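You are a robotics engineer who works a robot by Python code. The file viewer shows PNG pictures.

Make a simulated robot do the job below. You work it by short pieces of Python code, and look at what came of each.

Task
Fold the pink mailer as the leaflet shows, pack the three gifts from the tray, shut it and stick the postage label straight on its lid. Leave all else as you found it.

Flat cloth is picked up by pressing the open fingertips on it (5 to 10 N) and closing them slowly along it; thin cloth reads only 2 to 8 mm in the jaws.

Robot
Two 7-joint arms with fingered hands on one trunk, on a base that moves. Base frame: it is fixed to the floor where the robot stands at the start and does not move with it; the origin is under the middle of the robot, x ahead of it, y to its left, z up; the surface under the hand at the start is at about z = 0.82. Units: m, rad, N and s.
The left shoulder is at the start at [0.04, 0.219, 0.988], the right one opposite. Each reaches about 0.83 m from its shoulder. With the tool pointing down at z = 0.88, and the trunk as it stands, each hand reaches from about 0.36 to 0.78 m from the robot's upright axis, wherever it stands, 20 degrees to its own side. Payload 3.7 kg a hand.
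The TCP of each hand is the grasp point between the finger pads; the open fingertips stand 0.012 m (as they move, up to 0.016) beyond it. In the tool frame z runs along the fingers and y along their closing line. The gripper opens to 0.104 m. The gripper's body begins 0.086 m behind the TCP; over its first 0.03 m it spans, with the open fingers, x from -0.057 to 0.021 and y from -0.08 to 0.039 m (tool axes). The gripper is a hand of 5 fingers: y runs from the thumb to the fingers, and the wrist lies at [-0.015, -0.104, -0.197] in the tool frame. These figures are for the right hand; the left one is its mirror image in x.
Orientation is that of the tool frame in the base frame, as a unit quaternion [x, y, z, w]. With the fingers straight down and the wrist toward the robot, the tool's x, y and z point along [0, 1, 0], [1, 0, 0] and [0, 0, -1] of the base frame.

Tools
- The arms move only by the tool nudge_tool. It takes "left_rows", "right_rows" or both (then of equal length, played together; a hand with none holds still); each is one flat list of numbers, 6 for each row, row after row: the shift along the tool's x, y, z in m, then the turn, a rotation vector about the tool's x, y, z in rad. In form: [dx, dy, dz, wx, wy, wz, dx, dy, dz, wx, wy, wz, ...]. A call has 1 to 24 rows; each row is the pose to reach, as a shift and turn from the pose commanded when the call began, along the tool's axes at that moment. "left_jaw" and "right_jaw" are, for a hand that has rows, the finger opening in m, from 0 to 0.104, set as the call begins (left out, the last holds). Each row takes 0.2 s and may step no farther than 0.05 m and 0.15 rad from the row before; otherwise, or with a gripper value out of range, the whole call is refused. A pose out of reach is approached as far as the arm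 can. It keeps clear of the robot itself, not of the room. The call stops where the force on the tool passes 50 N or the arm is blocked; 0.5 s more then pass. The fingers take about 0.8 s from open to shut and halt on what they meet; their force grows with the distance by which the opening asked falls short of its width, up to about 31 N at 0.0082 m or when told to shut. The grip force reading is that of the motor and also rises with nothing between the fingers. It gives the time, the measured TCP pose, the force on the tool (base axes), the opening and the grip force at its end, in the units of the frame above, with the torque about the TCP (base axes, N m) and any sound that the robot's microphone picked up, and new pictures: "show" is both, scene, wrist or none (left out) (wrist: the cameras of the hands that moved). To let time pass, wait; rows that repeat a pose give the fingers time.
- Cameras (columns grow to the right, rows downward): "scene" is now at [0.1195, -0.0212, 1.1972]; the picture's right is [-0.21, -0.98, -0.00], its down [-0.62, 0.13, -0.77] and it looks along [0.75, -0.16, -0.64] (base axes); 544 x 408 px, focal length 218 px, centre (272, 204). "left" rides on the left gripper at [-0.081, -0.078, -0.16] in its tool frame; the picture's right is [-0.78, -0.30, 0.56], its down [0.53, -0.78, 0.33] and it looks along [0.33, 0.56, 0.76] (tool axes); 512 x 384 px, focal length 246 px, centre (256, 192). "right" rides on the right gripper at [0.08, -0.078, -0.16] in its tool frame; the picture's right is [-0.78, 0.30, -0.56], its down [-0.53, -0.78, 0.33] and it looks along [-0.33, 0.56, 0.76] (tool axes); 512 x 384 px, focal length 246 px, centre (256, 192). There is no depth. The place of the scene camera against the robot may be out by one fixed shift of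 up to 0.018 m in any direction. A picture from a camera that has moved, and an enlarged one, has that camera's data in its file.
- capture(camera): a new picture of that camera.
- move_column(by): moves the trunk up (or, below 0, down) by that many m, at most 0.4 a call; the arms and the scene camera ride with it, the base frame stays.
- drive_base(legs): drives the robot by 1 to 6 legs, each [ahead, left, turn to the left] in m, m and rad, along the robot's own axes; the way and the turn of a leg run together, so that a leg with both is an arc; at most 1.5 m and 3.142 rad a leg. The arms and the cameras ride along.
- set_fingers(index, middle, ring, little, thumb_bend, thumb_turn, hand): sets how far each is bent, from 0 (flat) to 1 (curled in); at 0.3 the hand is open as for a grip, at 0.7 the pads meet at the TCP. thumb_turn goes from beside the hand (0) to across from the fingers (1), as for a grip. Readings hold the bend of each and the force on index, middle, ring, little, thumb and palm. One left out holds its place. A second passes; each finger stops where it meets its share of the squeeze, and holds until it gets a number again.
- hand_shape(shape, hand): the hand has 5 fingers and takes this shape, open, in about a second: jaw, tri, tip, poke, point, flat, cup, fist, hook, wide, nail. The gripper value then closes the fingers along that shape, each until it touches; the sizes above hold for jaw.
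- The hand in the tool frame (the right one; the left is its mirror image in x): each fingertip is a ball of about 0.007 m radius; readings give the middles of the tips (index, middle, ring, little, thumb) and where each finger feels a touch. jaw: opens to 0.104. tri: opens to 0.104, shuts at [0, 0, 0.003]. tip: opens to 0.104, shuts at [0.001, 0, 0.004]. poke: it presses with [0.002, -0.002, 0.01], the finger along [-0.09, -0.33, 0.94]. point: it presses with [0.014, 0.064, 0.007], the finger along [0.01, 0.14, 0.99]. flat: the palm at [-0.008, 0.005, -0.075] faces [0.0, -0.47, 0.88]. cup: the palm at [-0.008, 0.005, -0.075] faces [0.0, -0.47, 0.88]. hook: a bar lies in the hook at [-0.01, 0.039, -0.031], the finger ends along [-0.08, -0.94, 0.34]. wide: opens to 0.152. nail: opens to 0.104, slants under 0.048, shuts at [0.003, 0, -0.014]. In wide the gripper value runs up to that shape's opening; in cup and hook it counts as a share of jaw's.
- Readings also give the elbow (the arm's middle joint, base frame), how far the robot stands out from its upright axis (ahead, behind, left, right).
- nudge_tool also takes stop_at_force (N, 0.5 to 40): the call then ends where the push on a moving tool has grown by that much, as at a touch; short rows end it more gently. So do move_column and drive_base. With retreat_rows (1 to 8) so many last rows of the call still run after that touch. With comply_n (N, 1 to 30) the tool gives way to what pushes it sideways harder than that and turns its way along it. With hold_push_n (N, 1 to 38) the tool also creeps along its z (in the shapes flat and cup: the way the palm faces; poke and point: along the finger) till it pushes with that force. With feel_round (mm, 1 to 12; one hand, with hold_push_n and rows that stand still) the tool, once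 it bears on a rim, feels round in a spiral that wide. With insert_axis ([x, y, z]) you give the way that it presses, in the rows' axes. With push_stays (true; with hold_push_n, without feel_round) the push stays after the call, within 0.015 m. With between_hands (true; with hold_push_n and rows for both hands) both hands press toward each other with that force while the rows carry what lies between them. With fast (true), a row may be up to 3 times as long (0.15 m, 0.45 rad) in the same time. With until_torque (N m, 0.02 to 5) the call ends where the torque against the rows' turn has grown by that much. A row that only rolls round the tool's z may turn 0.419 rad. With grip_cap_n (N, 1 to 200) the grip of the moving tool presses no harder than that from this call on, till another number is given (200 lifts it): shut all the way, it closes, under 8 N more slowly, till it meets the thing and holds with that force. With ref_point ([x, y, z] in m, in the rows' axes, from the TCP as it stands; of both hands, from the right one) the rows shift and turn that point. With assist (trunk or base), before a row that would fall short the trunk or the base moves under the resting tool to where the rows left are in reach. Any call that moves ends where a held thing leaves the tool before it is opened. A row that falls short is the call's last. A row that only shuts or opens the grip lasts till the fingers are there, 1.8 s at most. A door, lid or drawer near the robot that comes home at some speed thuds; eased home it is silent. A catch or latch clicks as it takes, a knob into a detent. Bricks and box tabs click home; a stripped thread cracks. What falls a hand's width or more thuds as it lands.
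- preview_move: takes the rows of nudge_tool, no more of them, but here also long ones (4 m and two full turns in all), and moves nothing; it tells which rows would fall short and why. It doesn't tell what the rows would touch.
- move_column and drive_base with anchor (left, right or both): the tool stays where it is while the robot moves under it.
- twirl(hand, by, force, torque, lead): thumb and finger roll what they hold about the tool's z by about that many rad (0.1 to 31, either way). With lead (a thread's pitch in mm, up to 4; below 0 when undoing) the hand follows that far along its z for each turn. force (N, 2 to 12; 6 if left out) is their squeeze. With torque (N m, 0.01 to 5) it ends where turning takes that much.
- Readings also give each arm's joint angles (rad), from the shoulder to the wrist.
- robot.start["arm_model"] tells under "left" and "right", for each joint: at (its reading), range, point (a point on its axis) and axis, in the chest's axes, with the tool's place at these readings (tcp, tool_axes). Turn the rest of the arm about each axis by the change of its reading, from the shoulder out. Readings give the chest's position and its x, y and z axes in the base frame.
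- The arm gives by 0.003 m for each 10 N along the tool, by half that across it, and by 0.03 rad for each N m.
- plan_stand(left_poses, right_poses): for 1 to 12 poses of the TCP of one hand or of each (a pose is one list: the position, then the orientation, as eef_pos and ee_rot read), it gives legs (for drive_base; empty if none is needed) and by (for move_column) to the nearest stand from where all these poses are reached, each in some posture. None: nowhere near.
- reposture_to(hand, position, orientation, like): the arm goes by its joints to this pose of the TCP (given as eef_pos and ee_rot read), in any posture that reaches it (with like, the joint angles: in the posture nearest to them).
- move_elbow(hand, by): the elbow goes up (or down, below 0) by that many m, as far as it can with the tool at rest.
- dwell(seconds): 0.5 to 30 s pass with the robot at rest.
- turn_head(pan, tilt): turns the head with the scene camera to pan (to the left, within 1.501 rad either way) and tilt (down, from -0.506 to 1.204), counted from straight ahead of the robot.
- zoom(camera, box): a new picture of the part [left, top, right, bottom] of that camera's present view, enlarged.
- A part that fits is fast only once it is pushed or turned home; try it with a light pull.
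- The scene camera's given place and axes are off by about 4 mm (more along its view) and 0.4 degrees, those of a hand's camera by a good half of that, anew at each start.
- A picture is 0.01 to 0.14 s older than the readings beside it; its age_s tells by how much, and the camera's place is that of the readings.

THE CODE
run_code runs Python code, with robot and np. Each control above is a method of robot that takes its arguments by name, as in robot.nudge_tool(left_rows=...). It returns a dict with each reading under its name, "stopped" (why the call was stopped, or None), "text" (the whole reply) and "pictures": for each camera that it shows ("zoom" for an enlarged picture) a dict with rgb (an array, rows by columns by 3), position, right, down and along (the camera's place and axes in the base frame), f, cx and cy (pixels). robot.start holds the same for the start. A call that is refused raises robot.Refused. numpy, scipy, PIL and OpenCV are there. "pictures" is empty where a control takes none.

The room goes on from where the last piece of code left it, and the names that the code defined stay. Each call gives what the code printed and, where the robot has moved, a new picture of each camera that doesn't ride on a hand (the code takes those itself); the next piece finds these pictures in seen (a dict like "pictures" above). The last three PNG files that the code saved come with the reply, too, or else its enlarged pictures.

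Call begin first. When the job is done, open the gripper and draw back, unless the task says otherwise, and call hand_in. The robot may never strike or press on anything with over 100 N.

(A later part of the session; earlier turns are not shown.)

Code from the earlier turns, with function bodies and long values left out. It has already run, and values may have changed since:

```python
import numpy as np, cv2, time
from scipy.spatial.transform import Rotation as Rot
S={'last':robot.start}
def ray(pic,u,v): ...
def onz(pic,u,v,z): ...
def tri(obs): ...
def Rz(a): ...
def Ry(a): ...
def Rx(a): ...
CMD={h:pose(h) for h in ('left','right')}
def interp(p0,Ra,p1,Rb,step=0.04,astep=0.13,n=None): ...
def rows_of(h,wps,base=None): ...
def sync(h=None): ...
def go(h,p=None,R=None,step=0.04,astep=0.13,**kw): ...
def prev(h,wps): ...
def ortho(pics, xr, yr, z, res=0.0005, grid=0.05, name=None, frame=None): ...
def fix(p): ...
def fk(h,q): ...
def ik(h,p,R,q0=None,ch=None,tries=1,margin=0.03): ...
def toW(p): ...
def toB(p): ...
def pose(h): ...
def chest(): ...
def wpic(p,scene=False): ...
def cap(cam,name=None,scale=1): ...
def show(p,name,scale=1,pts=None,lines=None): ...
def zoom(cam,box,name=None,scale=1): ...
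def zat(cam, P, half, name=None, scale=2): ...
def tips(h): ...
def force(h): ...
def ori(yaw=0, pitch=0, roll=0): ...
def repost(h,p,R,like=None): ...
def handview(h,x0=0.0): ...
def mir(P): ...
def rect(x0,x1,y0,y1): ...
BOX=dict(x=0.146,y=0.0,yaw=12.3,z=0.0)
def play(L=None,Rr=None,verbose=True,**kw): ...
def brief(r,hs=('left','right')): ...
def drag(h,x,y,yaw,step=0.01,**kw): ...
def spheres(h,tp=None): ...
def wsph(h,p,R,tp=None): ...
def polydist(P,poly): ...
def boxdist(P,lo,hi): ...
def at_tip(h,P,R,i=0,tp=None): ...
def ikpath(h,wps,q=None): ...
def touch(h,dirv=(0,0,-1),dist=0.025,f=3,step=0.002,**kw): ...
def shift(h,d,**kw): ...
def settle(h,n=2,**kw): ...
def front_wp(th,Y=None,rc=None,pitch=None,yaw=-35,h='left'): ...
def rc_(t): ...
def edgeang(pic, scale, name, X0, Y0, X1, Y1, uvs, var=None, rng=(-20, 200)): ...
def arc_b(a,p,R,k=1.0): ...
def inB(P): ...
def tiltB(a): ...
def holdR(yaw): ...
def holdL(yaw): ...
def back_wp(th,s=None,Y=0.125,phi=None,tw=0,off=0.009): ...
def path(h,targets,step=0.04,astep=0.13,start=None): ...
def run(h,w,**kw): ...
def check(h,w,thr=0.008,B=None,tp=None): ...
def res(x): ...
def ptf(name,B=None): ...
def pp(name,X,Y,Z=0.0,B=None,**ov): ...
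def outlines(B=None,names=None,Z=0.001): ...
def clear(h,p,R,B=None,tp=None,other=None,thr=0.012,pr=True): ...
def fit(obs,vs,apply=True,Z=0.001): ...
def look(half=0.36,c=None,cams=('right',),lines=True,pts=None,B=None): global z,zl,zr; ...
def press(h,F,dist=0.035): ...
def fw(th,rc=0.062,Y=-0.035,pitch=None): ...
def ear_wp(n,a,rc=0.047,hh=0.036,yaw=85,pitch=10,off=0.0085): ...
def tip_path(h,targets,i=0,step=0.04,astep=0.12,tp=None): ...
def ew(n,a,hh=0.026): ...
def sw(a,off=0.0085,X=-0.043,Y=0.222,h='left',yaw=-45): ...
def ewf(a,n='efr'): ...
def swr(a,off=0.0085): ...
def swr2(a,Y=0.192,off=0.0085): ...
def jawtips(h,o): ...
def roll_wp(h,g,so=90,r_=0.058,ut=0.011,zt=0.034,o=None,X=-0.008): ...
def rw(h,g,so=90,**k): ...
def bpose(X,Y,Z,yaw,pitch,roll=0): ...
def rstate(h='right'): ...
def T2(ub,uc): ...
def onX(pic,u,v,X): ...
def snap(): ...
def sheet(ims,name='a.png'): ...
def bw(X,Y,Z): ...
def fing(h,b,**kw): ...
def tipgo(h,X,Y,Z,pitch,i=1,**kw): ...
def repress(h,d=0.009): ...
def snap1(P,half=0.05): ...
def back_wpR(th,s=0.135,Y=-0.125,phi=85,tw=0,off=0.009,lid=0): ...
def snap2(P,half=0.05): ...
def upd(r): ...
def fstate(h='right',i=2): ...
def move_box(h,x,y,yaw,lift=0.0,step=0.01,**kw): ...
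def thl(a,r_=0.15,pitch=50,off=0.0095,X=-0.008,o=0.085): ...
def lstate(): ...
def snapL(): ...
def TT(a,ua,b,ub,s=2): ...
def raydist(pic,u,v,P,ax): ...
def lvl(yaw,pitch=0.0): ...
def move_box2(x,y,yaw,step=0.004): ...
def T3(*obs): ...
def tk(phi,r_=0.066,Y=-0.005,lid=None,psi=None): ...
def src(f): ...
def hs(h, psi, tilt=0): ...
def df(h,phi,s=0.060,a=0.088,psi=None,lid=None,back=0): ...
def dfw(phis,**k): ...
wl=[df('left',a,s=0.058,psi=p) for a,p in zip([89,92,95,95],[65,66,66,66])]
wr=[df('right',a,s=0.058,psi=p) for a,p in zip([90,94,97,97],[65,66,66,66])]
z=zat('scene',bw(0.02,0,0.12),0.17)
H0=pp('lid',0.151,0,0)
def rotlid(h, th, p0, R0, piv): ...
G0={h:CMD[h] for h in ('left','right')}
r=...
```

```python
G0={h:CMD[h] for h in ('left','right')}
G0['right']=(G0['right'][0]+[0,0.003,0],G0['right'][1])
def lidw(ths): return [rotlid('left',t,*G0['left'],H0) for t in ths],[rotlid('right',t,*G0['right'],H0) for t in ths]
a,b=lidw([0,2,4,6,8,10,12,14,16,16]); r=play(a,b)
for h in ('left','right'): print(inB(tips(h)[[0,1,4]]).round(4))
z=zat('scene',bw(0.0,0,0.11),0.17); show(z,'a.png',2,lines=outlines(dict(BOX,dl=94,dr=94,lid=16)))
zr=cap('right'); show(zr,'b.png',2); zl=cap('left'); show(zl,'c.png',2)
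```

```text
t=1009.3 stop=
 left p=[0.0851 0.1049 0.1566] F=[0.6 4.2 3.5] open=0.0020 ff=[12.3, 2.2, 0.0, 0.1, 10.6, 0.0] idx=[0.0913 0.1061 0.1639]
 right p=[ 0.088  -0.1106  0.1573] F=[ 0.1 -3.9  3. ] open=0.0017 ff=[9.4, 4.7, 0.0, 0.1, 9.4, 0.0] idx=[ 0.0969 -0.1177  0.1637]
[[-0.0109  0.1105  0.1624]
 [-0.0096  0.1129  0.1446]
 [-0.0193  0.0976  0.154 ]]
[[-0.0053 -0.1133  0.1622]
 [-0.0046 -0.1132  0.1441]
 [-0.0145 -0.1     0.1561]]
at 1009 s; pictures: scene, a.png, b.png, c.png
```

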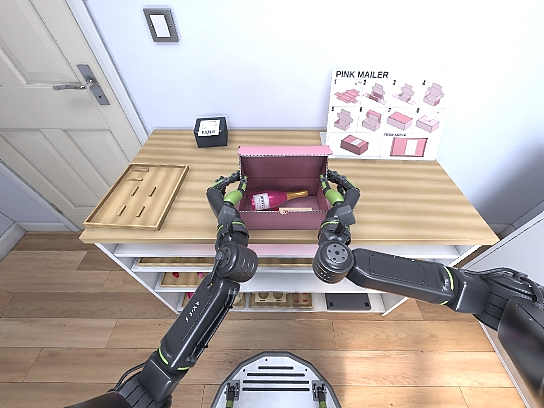

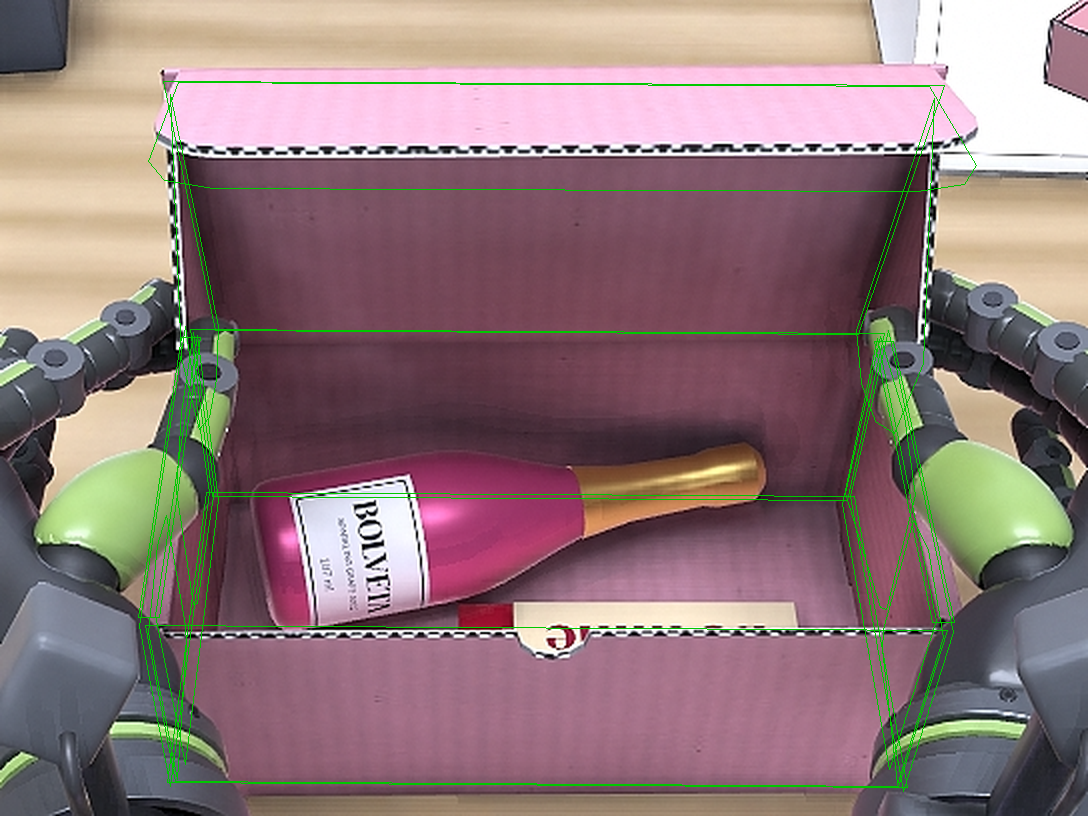

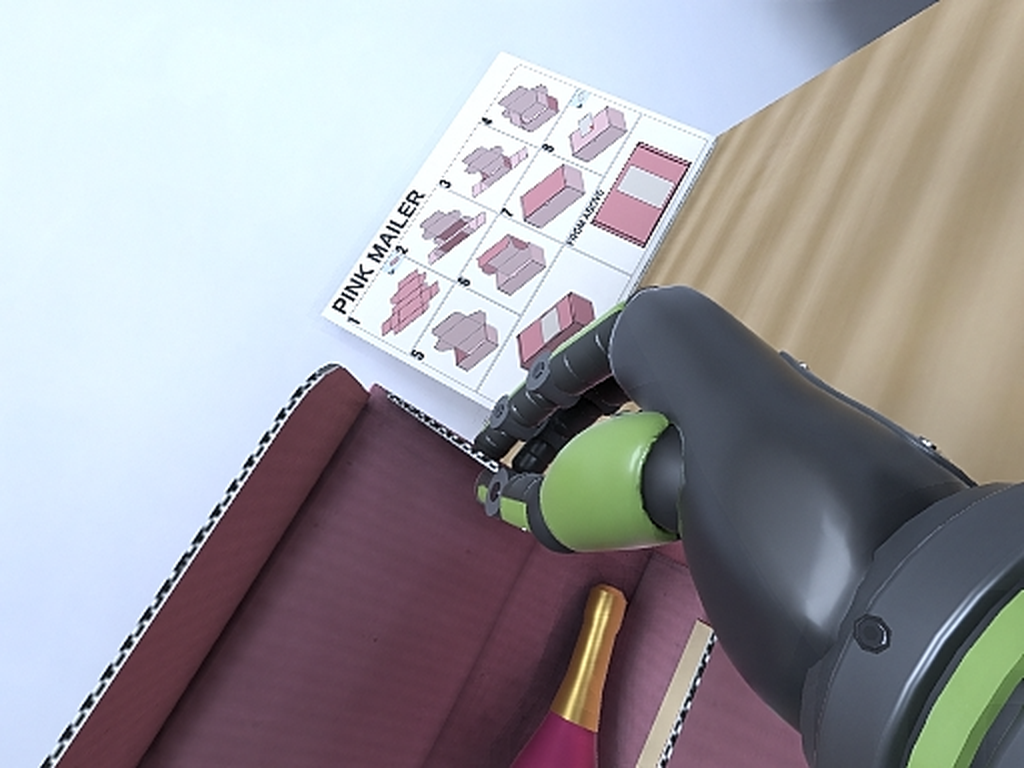

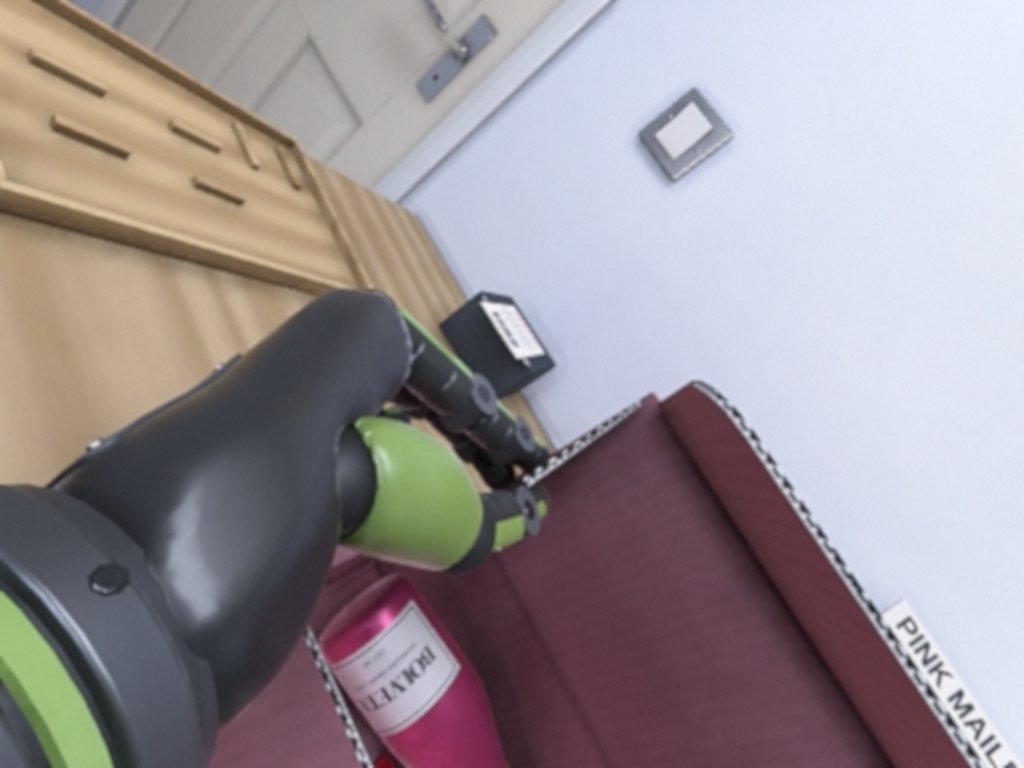

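```python
def lidw2(ths):
    a,b=lidw(ths); o=[np.array([np.interp(t,[16,30],[0,0.003]),0,0]) for t in ths]
    return [(p+d,R) for (p,R),d in zip(a,o)],[(p+d,R) for (p,R),d in zip(b,o)]
def flapco(h,th):
    P=inB(tips(h)[[0,1,4]]); dx=P[:,0]-0.068; dz=P[:,2]-0.0824; t=np.radians(th)
    return np.c_[-dx*np.sin(t)+dz*np.cos(t),-dx*np.cos(t)-dz*np.sin(t),P[:,1]].round(4)
a,b=lidw2([18,20,22,24,24]); r=play(a,b)
if not r['bad'] and max(force('left')[2],force('right')[2])<7:
    a,b=lidw2([26,28,30,32,32]); r=play(a,b)
for h in ('left','right'): print(flapco(h,29))
z=zat('scene',bw(0.0,0,0.11),0.17); show(z,'a.png',2,lines=outlines(dict(BOX,dl=94,dr=94,lid=29)))
zr=cap('right'); show(zr,'b.png',2); zl=cap('left'); show(zl,'c.png',2)
```

```text
t=1010.4 stop=
 left p=[0.0777 0.1061 0.1476] F=[-0.7  3.7  5. ] open=0.0019 ff=[10.9, 2.2, 0.0, 0.0, 9.5, 0.1] idx=[0.0841 0.1089 0.1547]
 right p=[ 0.0801 -0.1093  0.1471] F=[-1.  -3.6  3.7] open=0.0021 ff=[9.2, 3.5, 0.1, 0.1, 8.6, 0.1] idx=[ 0.0901 -0.1179  0.1537]
t=1011.7 stop=
 left p=[0.0704 0.1046 0.1338] F=[-2.   3.2  4.8] open=0.0023 ff=[10.1, 2.5, 0.0, 0.0, 9.0, 0.1] idx=[0.0769 0.1074 0.1409]
 right p=[ 0.0731 -0.1106  0.134 ] F=[-1.9 -3.9  4. ] open=0.0021 ff=[8.4, 3.4, 0.0, 0.0, 8.1, 0.1] idx=[ 0.0831 -0.1193  0.1406]
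[[0.0952 0.054  0.1118]
 [0.0792 0.0615 0.1126]
 [0.0927 0.0644 0.0988]]
[[ 0.0918  0.0486 -0.1149]
 [ 0.0754  0.0554 -0.1144]
 [ 0.0913  0.0599 -0.102 ]]
at 1012 s; pictures: scene, a.png, b.png, c.png
```

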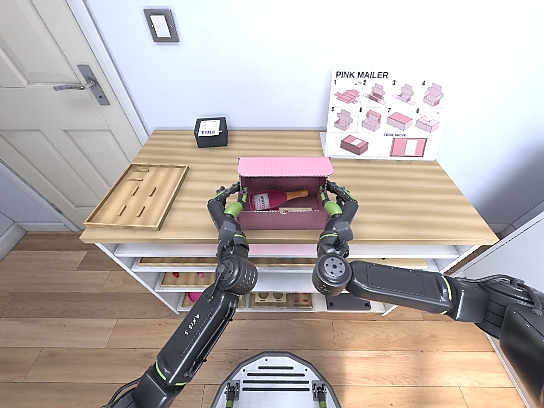

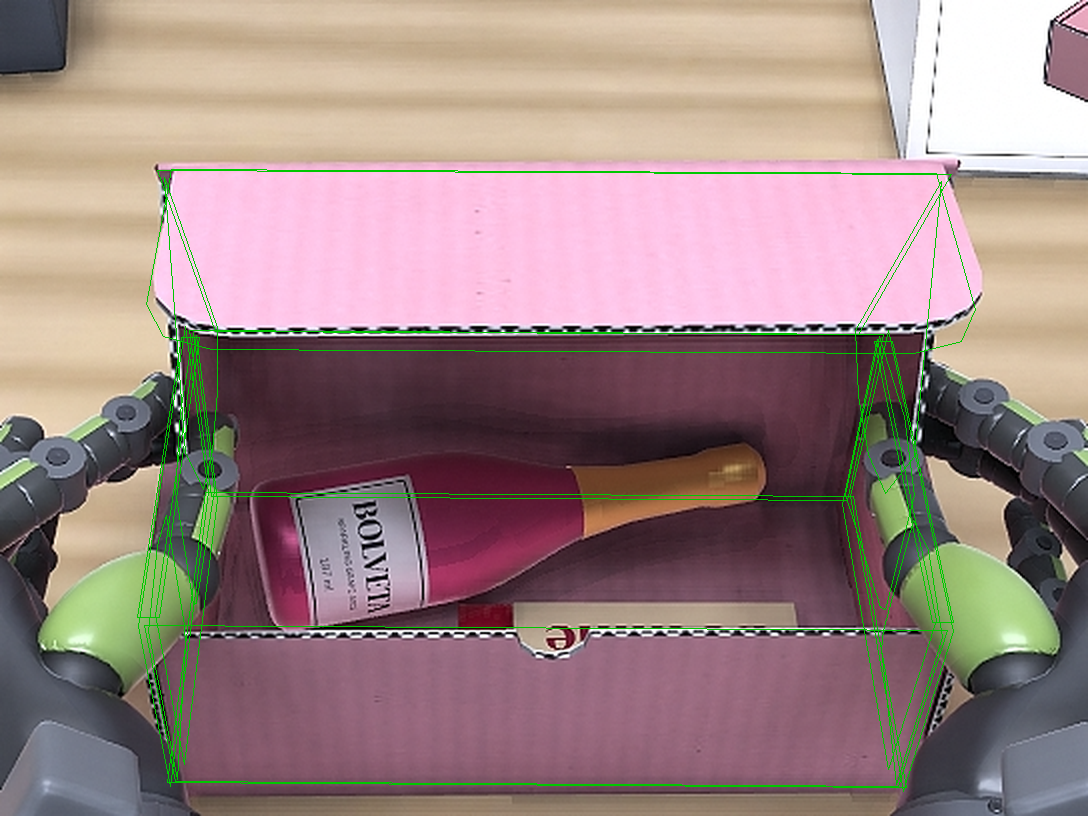

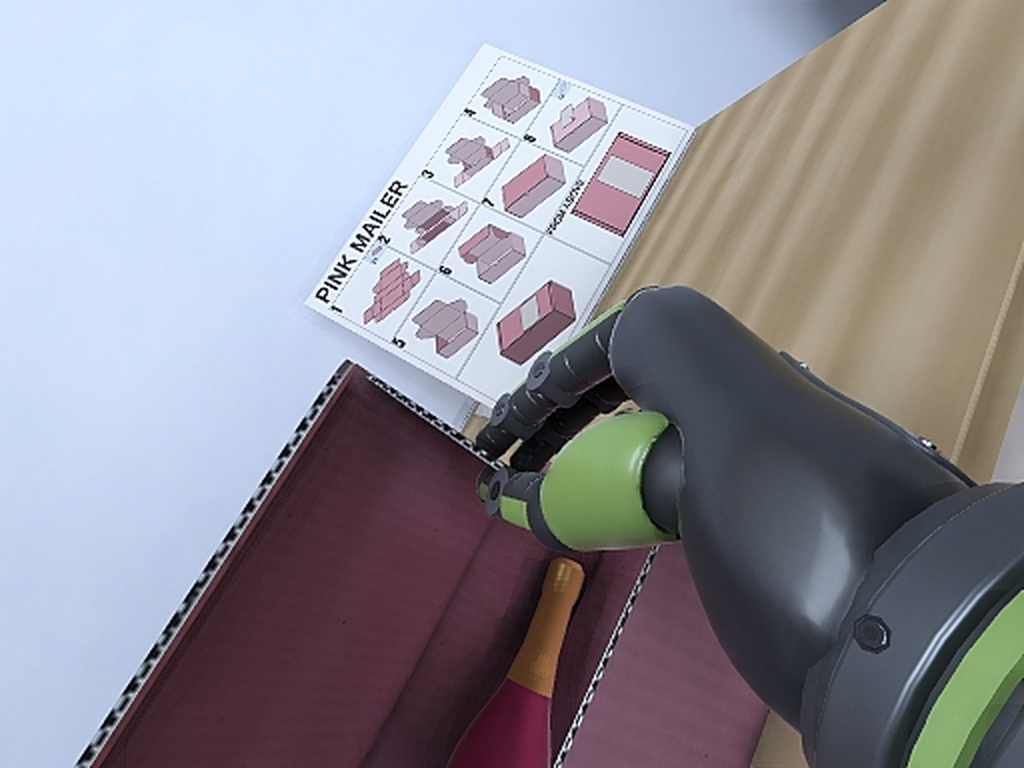

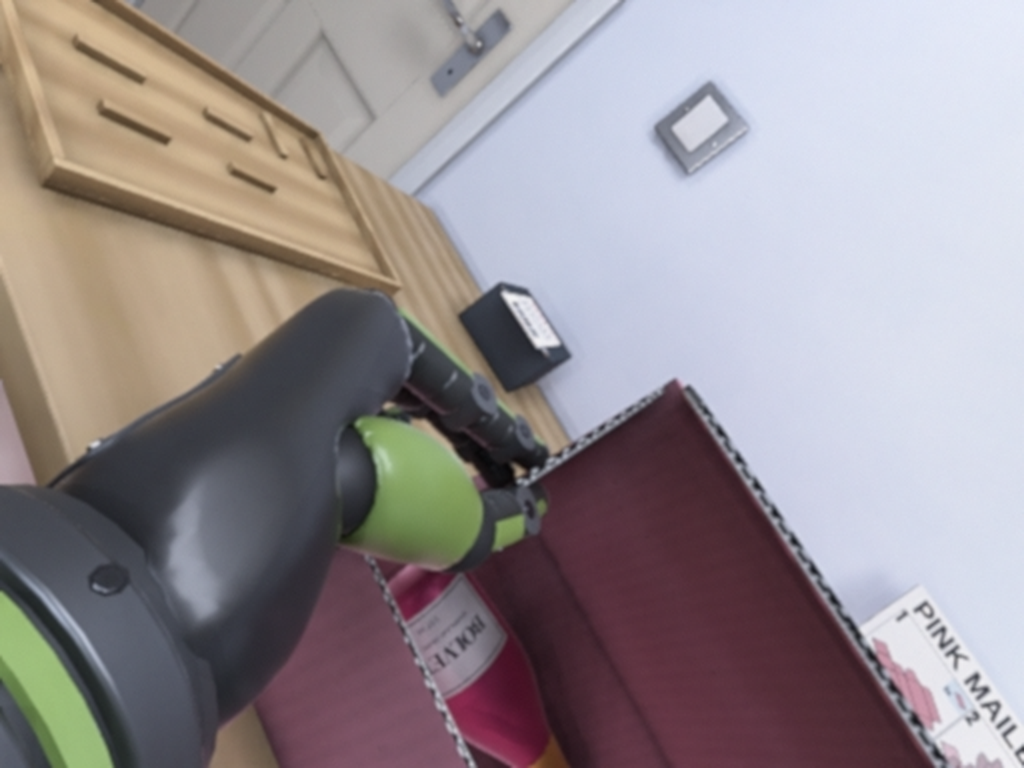

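```python
def lidw2(ths):
    a,b=lidw(ths); o=[np.array([np.interp(t,[32,40],[0.003,0.001]),0,0]) for t in ths]
    return [(p+d,R) for (p,R),d in zip(a,o)],[(p+d,R) for (p,R),d in zip(b,o)]
a,b=lidw2([34,36,38,40,40]); r=play(a,b)
if not r['bad'] and max(force('left')[2],force('right')[2])<7:
    a,b=lidw2([42,44,46,46]); r=play(a,b)
for h in ('left','right'): print(flapco(h,42), tips(h)[1], S['last'].get(h+'_touch'))
z=zat('scene',bw(0.0,0,0.11),0.17); show(z,'a.png',2,lines=outlines(dict(BOX,dl=94,dr=94,lid=42)))
zr=cap('right'); show(zr,'b.png',2); zl=cap('left'); show(zl,'c.png',2)
```

```text
t=1012.8 stop=
 left p=[0.0646 0.1054 0.1201] F=[0.  3.5 3.3] open=0.0023 ff=[9.9, 2.4, 0.0, 0.0, 8.9, 0.0] idx=[0.071  0.1082 0.1272]
 right p=[ 0.0667 -0.1084  0.1201] F=[-0.9 -3.   1.9] open=0.0027 ff=[8.2, 3.0, 0.1, 0.0, 7.8, 0.0] idx=[ 0.0773 -0.1157  0.1276]
t=1013.8 stop=
 left p=[0.061  0.1046 0.1104] F=[-1.   3.7  2.1] open=0.0025 ff=[10.0, 2.3, 0.0, 0.0, 9.0, 0.0] idx=[0.0675 0.1074 0.1175]
 right p=[ 0.0639 -0.1087  0.1097] F=[-1.4 -2.9  3.4] open=0.0027 ff=[7.8, 2.9, 0.0, 0.0, 7.5, 0.0] idx=[ 0.0734 -0.1173  0.1157]
[[0.0938 0.0539 0.1118]
 [0.0799 0.0648 0.1125]
 [0.094  0.0657 0.0987]] [0.0686 0.1081 0.0999] [[-0.0075, 0.0023, 0.0071], [0.0105, 0.0006, 0.0069], None, None, [0.0009, -0.009, -0.0054]]
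[[ 0.0883  0.0506 -0.1129]
 [ 0.0746  0.061  -0.1128]
 [ 0.0906  0.0609 -0.1002]] [ 0.0749 -0.1172  0.0985] [[0.0084, 0.0079, 0.0083], [-0.0106, 0.0074, 0.0087], None, None, [-0.0004, -0.0046, -0.0084]]
at 1014 s; pictures: scene, a.png, b.png, c.png
```

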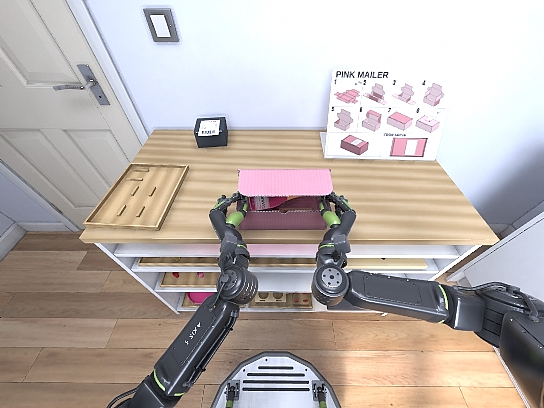

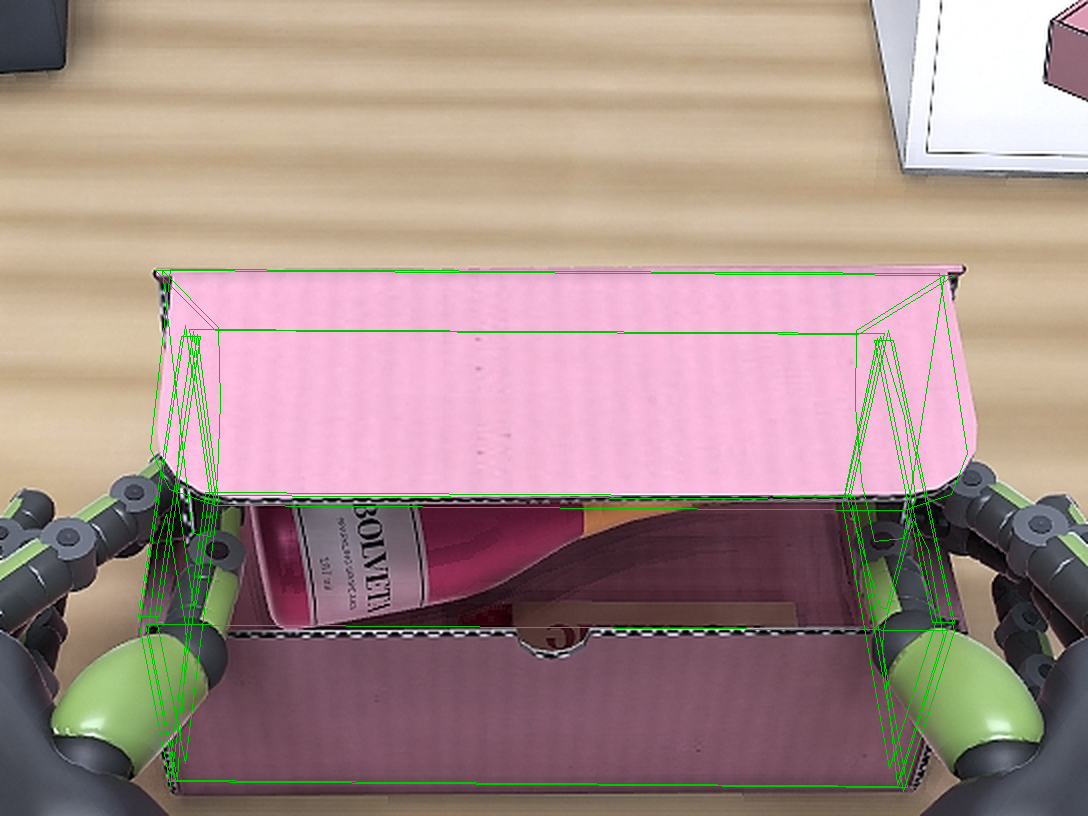

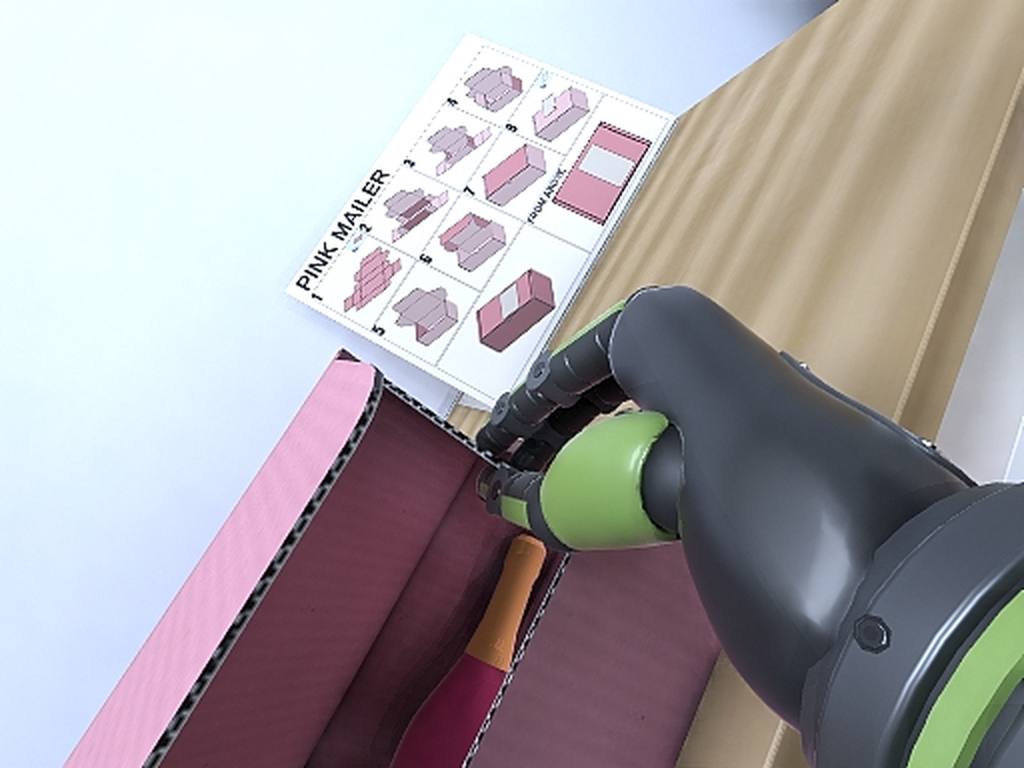

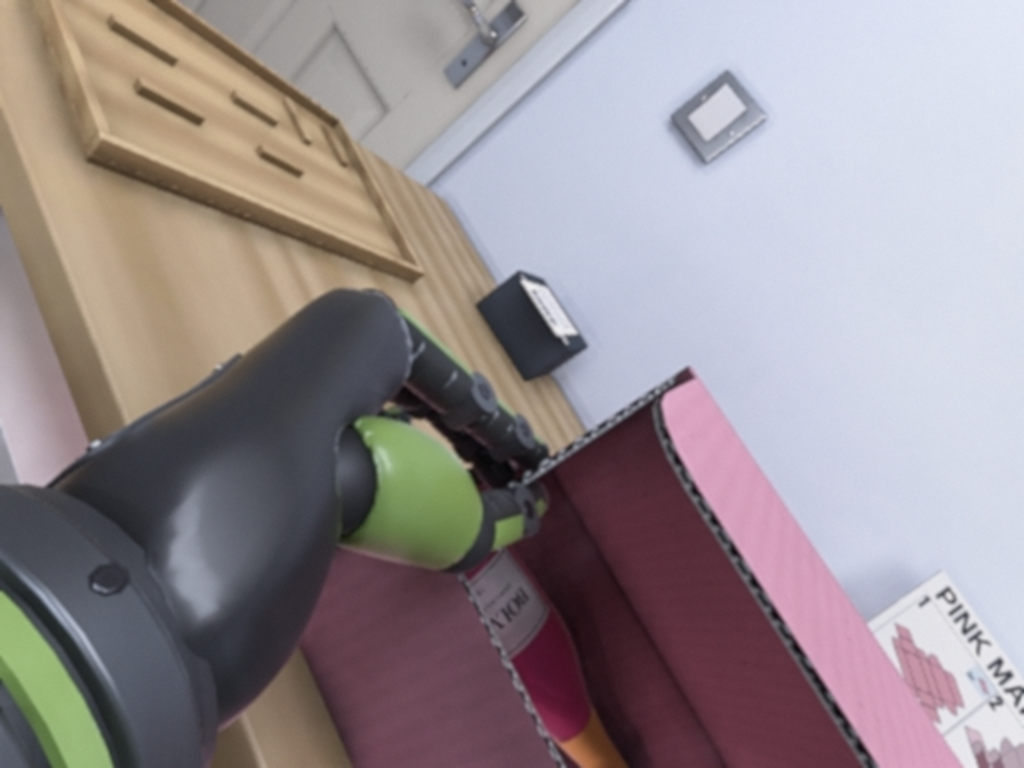

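```python
BOX.update(lid=42,dl=89,dr=89,tuck=58)
for k in range(4):
    fl,fr=force('left')[1],force('right')[1]
    dl_=0.002 if fl>1.0 else 0; dr_=-0.002 if fr<-1.0 else 0
    if dl_==0 and dr_==0: break
    a=(CMD['left'][0]+[0,dl_,0],CMD['left'][1]); b=(CMD['right'][0]+[0,dr_,0],CMD['right'][1])
    r=play([a]*3,[b]*3)
    if r['bad']: break
for h in ('left','right'): print(flapco(h,42))
```

```text
t=1014.9 stop=
 left p=[0.0606 0.105  0.1091] F=[-2.1  2.2  3. ] open=0.0027 ff=[8.7, 2.3, 0.0, 0.1, 8.6, 0.1] idx=[0.067  0.1079 0.1162]
 right p=[ 0.0624 -0.1113  0.1073] F=[-1.1 -1.3  2.1] open=0.0027 ff=[6.6, 3.0, 0.0, 0.0, 7.2, 0.0] idx=[ 0.072  -0.1198  0.1133]
t=1015.9 stop=
 left p=[0.0611 0.1089 0.1093] F=[-1.4  1.6  2.9] open=0.0017 ff=[7.2, 2.8, 0.0, 0.0, 7.8, 0.1] idx=[0.0681 0.1108 0.1153]
 right p=[ 0.0625 -0.1123  0.1088] F=[-1.1 -2.   1.4] open=0.0018 ff=[6.1, 2.7, 0.0, 0.0, 6.7, 0.0] idx=[ 0.0729 -0.1201  0.1154]
t=1016.6 stop=
 left p=[0.0612 0.1087 0.1083] F=[-1.9  1.   3.7] open=0.0014 ff=[6.5, 3.0, 0.0, 0.0, 7.8, 0.0] idx=[0.0681 0.1106 0.1143]
 right p=[ 0.0643 -0.114   0.1084] F=[-0.8 -1.4  2.7] open=0.0015 ff=[5.4, 2.9, 0.1, 0.0, 6.4, 0.1] idx=[ 0.0748 -0.1218  0.115 ]
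t=1017.4 stop=
 left p=[0.0602 0.1113 0.1085] F=[-0.5  0.4  2.3] open=0.0014 ff=[5.4, 2.8, 0.0, 0.0, 8.0, 0.1] idx=[0.0672 0.1132 0.1145]
 right p=[ 0.0643 -0.1157  0.1084] F=[-0.3 -1.3  1.5] open=0.0010 ff=[4.9, 2.7, 0.0, 0.0, 6.1, 0.0] idx=[ 0.0737 -0.1238  0.1154]
[[0.0917 0.0561 0.1175]
 [0.079  0.0667 0.1192]
 [0.0921 0.0673 0.1065]]
[[ 0.088   0.0506 -0.1195]
 [ 0.0732  0.0627 -0.1195]
 [ 0.0888  0.0618 -0.1084]]
at 1017 s; pictures: scene
```

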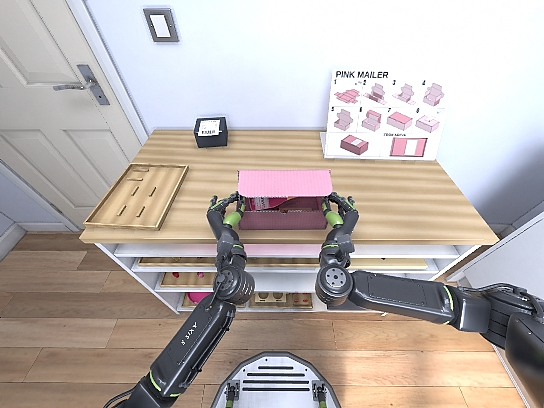

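```python
r=settle('right',5,right_jaw=0.04); brief(r,['left'])
print(inB(tips('right')).round(4))
p,R=CMD['right']
w=path('right',[(p+[-0.045,-0.005,0.004],R),(p+[-0.065,-0.06,0.02],R)],step=0.012)
check('right',w,thr=0.004)
if not r['bad']:
    r=run('right',w); brief(r,['left'])
z=zat('scene',bw(0.0,0,0.11),0.17); show(z,'a.png',2,lines=outlines())
zr=cap('right'); show(zr,'b.png',2,lines=outlines())
```

```text
t=1020.4 stop=
 right p=[ 0.0672 -0.1143  0.1079] F=[0.8 0.8 0.8] open=0.0402 ff=[0.1, 0.1, 0.0, 0.0, 0.0, 0.0] idx=[ 0.082  -0.1374  0.1141]
t=1020.4 stop=
 left p=[0.0605 0.1113 0.1085] F=[-1.9  0.3  2.2] open=0.0015 ff=[5.3, 2.7, 0.0, 0.1, 8.1, 0.0] idx=[0.0674 0.1132 0.1145]
[[-0.0202 -0.133   0.1126]
 [-0.02   -0.132   0.0951]
 [-0.0234 -0.1356  0.0785]
 [-0.0342 -0.142   0.0642]
 [-0.0439 -0.0836  0.1063]]
every row is in reach
t=1022.8 stop=
 right p=[-0.0001 -0.1754  0.1277] F=[-0.4 -0.6 -0.5] open=0.0402 ff=[0.0, 0.0, 0.0, 0.0, 0.0, 0.1] idx=[ 0.0146 -0.1984  0.1339]
t=1022.8 stop=
 left p=[0.0604 0.1112 0.1083] F=[-2.2  0.3  2.2] open=0.0015 ff=[5.4, 2.8, 0.0, 0.0, 7.8, 0.0] idx=[0.0674 0.1131 0.1143]
at 1023 s; pictures: scene, a.png, b.png
```

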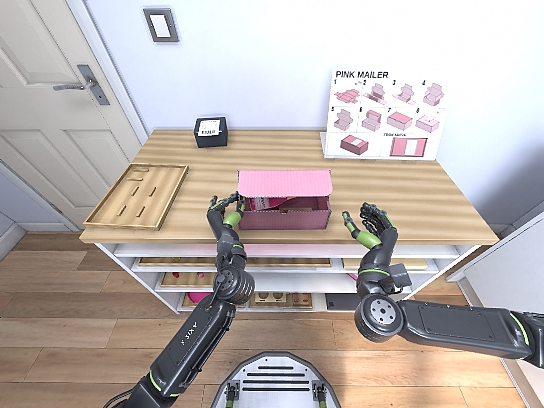

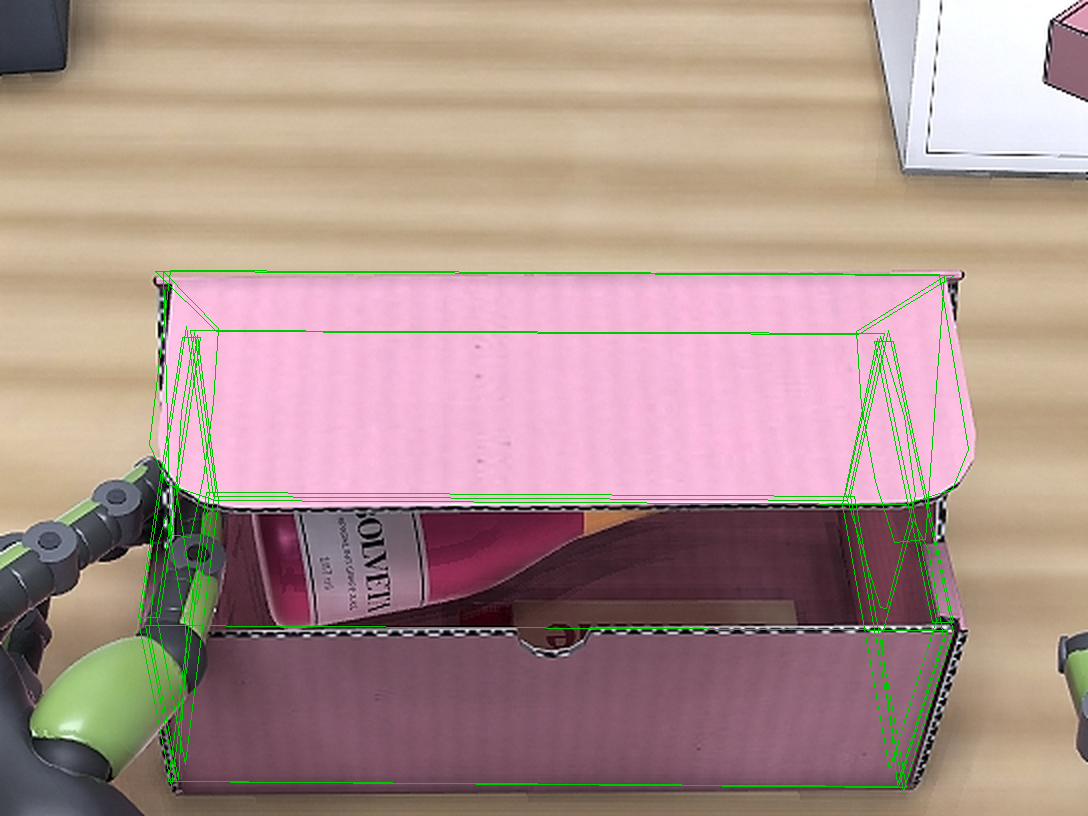

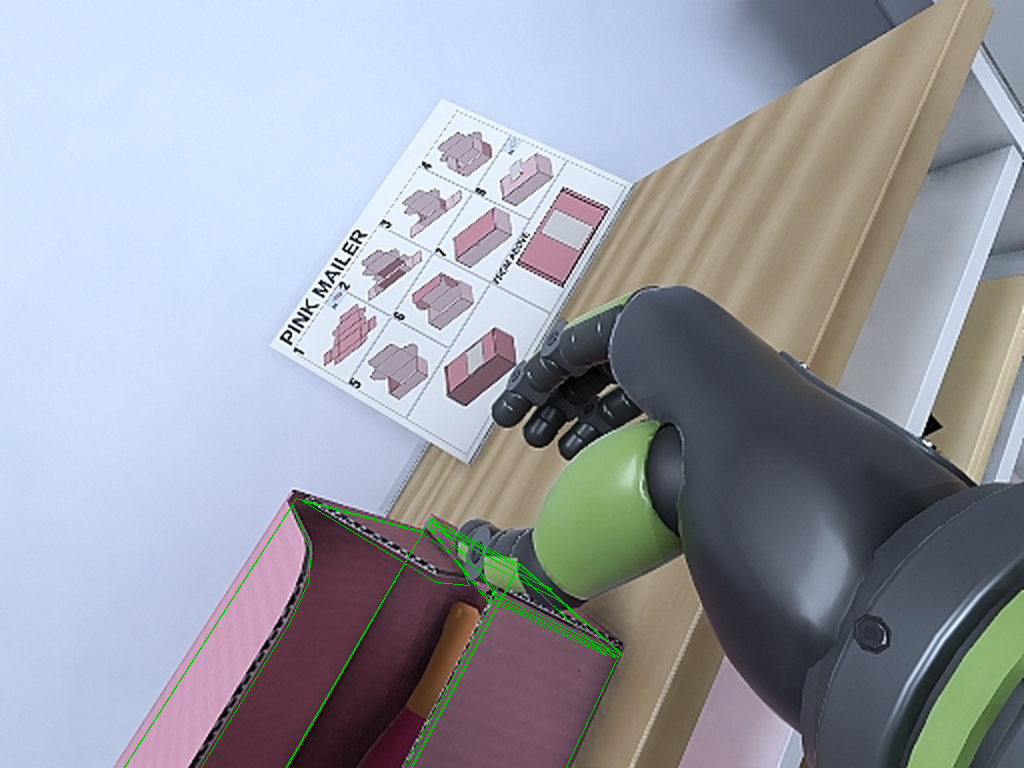

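```python
BOX.update(lid=43,tuck=58)
def eg(th,phi,r_,o=0.058,Y=0.0,gap=0.0,info=False):
    T=inB(pp('lid',0.281,0,0,lid=th))[0][[0,2]]
    t=np.radians(th+BOX['b']-90); f=t+np.radians(phi)
    u=np.array([-np.sin(t),np.cos(t)]); n=np.array([np.cos(t),np.sin(t)]); v=np.array([-np.sin(f),np.cos(f)]); m=np.array([np.cos(f),np.sin(f)])
    Ct=T+r_*v+(0.0085+gap)*m; sep=o+0.0148
    from scipy.optimize import brentq
    d=brentq(lambda d:np.linalg.norm(T-d*u+(0.0085+gap)*n-Ct)-sep,-0.01,0.12)
    Cf=T-d*u+(0.0085+gap)*n; y=(Cf-Ct)/sep
    pitch=np.degrees(np.arctan2(y[1],y[0]))+0.8
    R=ori(BOX['yaw'],pitch); tp=jawtips('right',o)
    p=bw(Ct[0],Y,Ct[1])-R@tp[4]
    if info: print('th %.0f phi %.0f r %.3f d %.3f pitch %.1f'%(th,phi,r_,d,pitch),'tip',(T+0.078*v).round(4),'thumb',Ct.round(4),'fing',Cf.round(4))
    return p,R
EP=[(44,62,0.050),(45,72,0.051),(46,82,0.052),(47,92,0.053),(48,100,0.055),(50,107,0.056),(54,107,0.056),(60,107,0.056)]
q=np.array(S['last']['right_joint angles']); print(q)
p0,R0_=eg(*EP[0],o=0.056)
wR=path('right',[([0.02,-0.2,0.2],hs('right',66)),([0.06,-0.2,0.24],ori(0,30)),([0.066,-0.1,0.23],ori(0,10)),(p0+[0,0,0.035],R0_)])
print(len(wR))
for p,R in wR[::3]+[wR[-1]]:
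    e,q,el=ik('right',p,R,q0=q); print(p.round(3),'e %.4f'%e,q.round(2),el.round(2),clear('right',p,R,tp=jawtips('right',0.056),pr=False))
for a in EP:
    p,R=eg(*a,o=0.056,info=True); e,q,el=ik('right',p,R,q0=q); print('   ',p.round(3),'e %.4f'%e,q.round(2),clear('right',p,R,B=dict(BOX,lid=a[0],tuck=a[1]),tp=jawtips('right',0.056),thr=0.006,pr=False))
```

```text
[ 0.606  0.89  -1.485  2.311  2.255  1.665  0.093]
22
[ 0.007 -0.184  0.151] e 0.0000 [ 0.65  0.92 -1.45  2.36  2.33  1.66  0.05] [-0.27 -0.45  0.17] 
[ 0.023 -0.2    0.203] e 0.0000 [ 0.79  1.05 -1.36  2.47  2.55  1.58 -0.11] [-0.27 -0.48  0.21] 
[ 0.032 -0.2    0.212] e 0.0042 [ 0.99  1.16 -1.42  2.48  2.77  1.41 -0.44] [-0.28 -0.5   0.25] 
[ 0.042 -0.2    0.222] e 0.0217 [ 2.08  1.09 -2.54  2.48  2.83  1.32 -0.35] [-0.25 -0.49  0.39] 
[ 0.051 -0.2    0.231] e 0.0484 [ 2.13  1.14 -2.54  2.48  2.83  1.21 -0.72] [-0.27 -0.5   0.39] 
[ 0.06 -0.2   0.24] e 0.0758 [ 2.16  1.12 -2.54  2.41  2.83  1.08 -1.04] [-0.27 -0.49  0.4 ] 
[ 0.066 -0.1    0.23 ] e 0.1372 [ 2.23  0.82 -2.54  2.09  2.83  0.44 -0.53] [-0.21 -0.44  0.45] 
[ 0.068 -0.004  0.209] e 0.0001 [ 2.51 -0.04 -2.52  1.72  1.96 -0.62  1.39] [-0.2  -0.19  0.58] 
[ 0.068 -0.004  0.209] e 0.0001 [ 2.51 -0.04 -2.52  1.72  1.96 -0.62  1.39] [-0.2  -0.19  0.58] 
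th 44 phi 62 r 0.050 d 0.020 pitch -2.7 tip [-0.0951  0.1557] thumb [-0.0703  0.1712] fing [0.0003 0.1669]
    [ 0.068 -0.004  0.174] e 0.0000 [ 2.44 -0.05 -2.53  1.74  1.8  -0.59  1.53] lid:indextip -0 tuck:thumbtip -1
th 45 phi 72 r 0.051 d 0.021 pitch 5.1 tip [-0.0915  0.1402] thumb [-0.071   0.1597] fing [-0.0004  0.165 ]
    [ 0.067 -0.004  0.167] e 0.0001 [ 2.45 -0.07 -2.54  1.86  1.41 -0.6   1.94] lid:indextip -0 tuck:thumbtip -1
th 46 phi 82 r 0.052 d 0.024 pitch 12.1 tip [-0.0852  0.1259] thumb [-0.0696  0.1483] fing [-0.0002  0.1622]
    [ 0.067 -0.004  0.16 ] e 0.0000 [ 2.44 -0.1  -2.54  1.94  1.11 -0.69  2.26] lid:middletip -0 tuck:thumbtip -1
th 47 phi 92 r 0.053 d 0.028 pitch 17.7 tip [-0.0767  0.1132] thumb [-0.0663  0.1375] fing [0.0014 0.1581]
    [ 0.069 -0.004  0.153] e 0.0000 [ 2.4  -0.12 -2.54  1.99  0.93 -0.82  2.44] lid:indextip 0 tuck:thumbtip -1
th 48 phi 100 r 0.055 d 0.031 pitch 22.9 tip [-0.0685  0.1042] thumb [-0.0631  0.1281] fing [0.0025 0.1547]
    [ 0.071 -0.004  0.146] e 0.0000 [ 2.35 -0.14 -2.54  2.02  0.8  -0.95  2.55] lid:indextip 0 tuck:thumbtip -1
th 50 phi 107 r 0.056 d 0.037 pitch 25.6 tip [-0.0607  0.095 ] thumb [-0.0596  0.1186] fing [0.0047 0.1484]
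    [ 0.074 -0.004  0.138] e 0.0002 [ 2.3  -0.14 -2.54  2.02  0.74 -1.04  2.59] lid:indextip 0 tuck:thumbtip -1
th 54 phi 107 r 0.056 d 0.037 pitch 29.6 tip [-0.0613  0.086 ] thumb [-0.0618  0.1096] fing [0.0002 0.1438]
    [ 0.07  -0.004  0.131] e 0.0002 [ 2.24 -0.15 -2.54  2.05  0.67 -1.17  2.65] lid:indextip 0 tuck:thumbtip -1 other:cam/cam 9
th 60 phi 107 r 0.056 d 0.037 pitch 35.6 tip [-0.061   0.0725] thumb [-0.0639  0.0959] fing [-0.0058  0.1364]
    [ 0.066 -0.004  0.121] e 0.0000 [ 2.14 -0.16 -2.54  2.06  0.57 -1.37  2.7 ] f:thumbtip 4 lid:indextip 0 tuck:thumbtip -1 other:cam/cam -18
at 1023 s; pictures: none, as the robot has not moved
```

```python
wR=path('right',[([0.03,-0.22,0.17],hs('right',60)),([0.13,-0.27,0.2],hs('right',10)),([0.11,-0.24,0.23],ori(60,20)),([0.09,-0.17,0.24],ori(30,10)),(p0+[0,0,0.04],R0_)])
print(len(wR)); q=np.array(S['last']['right_joint angles'])
for i,(p,R) in enumerate(wR):
    e,q,el=ik('right',p,R,q0=q)
    if i%3==0 or i==len(wR)-1: print(p.round(3),'e %.4f'%e,q.round(2),el.round(2),clear('right',p,R,tp=jawtips('right',0.056),pr=False))
for a in EP:
    p,R=eg(*a,o=0.056); e,q,el=ik('right',p,R,q0=q); print('   ',p.round(3),'e %.4f'%e,q.round(2),el.round(2))
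print(robot.preview_move(right_rows=rows_of('right',wR[::2]))['text'].split('\n')[0])
```

```text
33
[ 0.015 -0.198  0.148] e 0.0000 [ 0.67  1.02 -1.45  2.34  2.35  1.53  0.13] [-0.28 -0.47  0.19] 
[ 0.059 -0.234  0.179] e 0.0001 [ 0.8   1.32 -1.38  2.23  2.38  0.89  0.4 ] [-0.32 -0.52  0.26] 
[ 0.101 -0.256  0.191] e 0.0000 [ 0.84  1.33 -1.23  1.85  1.42  0.31  1.46] [-0.32 -0.52  0.27] 
[ 0.129 -0.268  0.202] e 0.0000 [ 1.29  1.21 -1.63  1.44  0.41  0.61  2.46] [-0.27 -0.5   0.29] 
[ 0.124 -0.261  0.209] e 0.0000 [ 1.43  1.17 -1.69  1.37  0.13  0.72  2.43] [-0.26 -0.5   0.31] 
[ 0.12  -0.255  0.215] e 0.0000 [ 1.57  1.14 -1.73  1.34 -0.12  0.8   2.36] [-0.25 -0.49  0.32] 
[ 0.116 -0.249  0.221] e 0.0000 [ 1.7   1.11 -1.77  1.37 -0.37  0.84  2.29] [-0.24 -0.49  0.34] 
[ 0.111 -0.242  0.228] e 0.0000 [ 1.83  1.09 -1.82  1.45 -0.61  0.85  2.22] [-0.24 -0.49  0.37] 
[ 0.102 -0.212  0.234] e 0.0001 [ 2.06  1.06 -2.02  1.69 -0.99  0.66  2.71] [-0.24 -0.48  0.4 ] 
[ 0.09 -0.17  0.24] e 0.0312 [ 2.45  0.76 -2.54  1.75 -0.8   0.44  2.97] [-0.23 -0.42  0.5 ] 
[ 0.077 -0.071  0.224] e 0.0944 [ 2.36  0.45 -2.54  1.61 -0.41  0.44  2.97] [-0.18 -0.34  0.52] 
[ 0.068 -0.004  0.214] e 0.1321 [ 2.31  0.32 -2.54  1.67 -0.13  0.22  2.97] [-0.16 -0.3   0.52] 
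    [ 0.068 -0.004  0.174] e 0.1297 [ 2.21  0.34 -2.54  1.74 -0.1   0.03  2.97] [-0.15 -0.31  0.5 ]
    [ 0.067 -0.004  0.167] e 0.0001 [ 2.45 -0.07 -2.54  1.86  1.42 -0.6   1.94] [-0.19 -0.18  0.56]
    [ 0.067 -0.004  0.16 ] e 0.0000 [ 2.44 -0.1  -2.54  1.94  1.11 -0.69  2.26] [-0.19 -0.17  0.56]
    [ 0.069 -0.004  0.153] e 0.0000 [ 2.4  -0.12 -2.54  1.99  0.93 -0.82  2.44] [-0.18 -0.16  0.55]
    [ 0.071 -0.004  0.146] e 0.0000 [ 2.35 -0.14 -2.54  2.02  0.8  -0.95  2.55] [-0.17 -0.16  0.54]
    [ 0.074 -0.004  0.138] e 0.0002 [ 2.3  -0.14 -2.54  2.02  0.74 -1.04  2.59] [-0.16 -0.16  0.52]
    [ 0.07  -0.004  0.131] e 0.0002 [ 2.24 -0.15 -2.54  2.05  0.67 -1.17  2.65] [-0.15 -0.15  0.51]
    [ 0.066 -0.004  0.121] e 0.0000 [ 2.14 -0.16 -2.54  2.06  0.57 -1.37  2.7 ] [-0.13 -0.15  0.48]
every row is in reach
at 1023 s; pictures: scene
```

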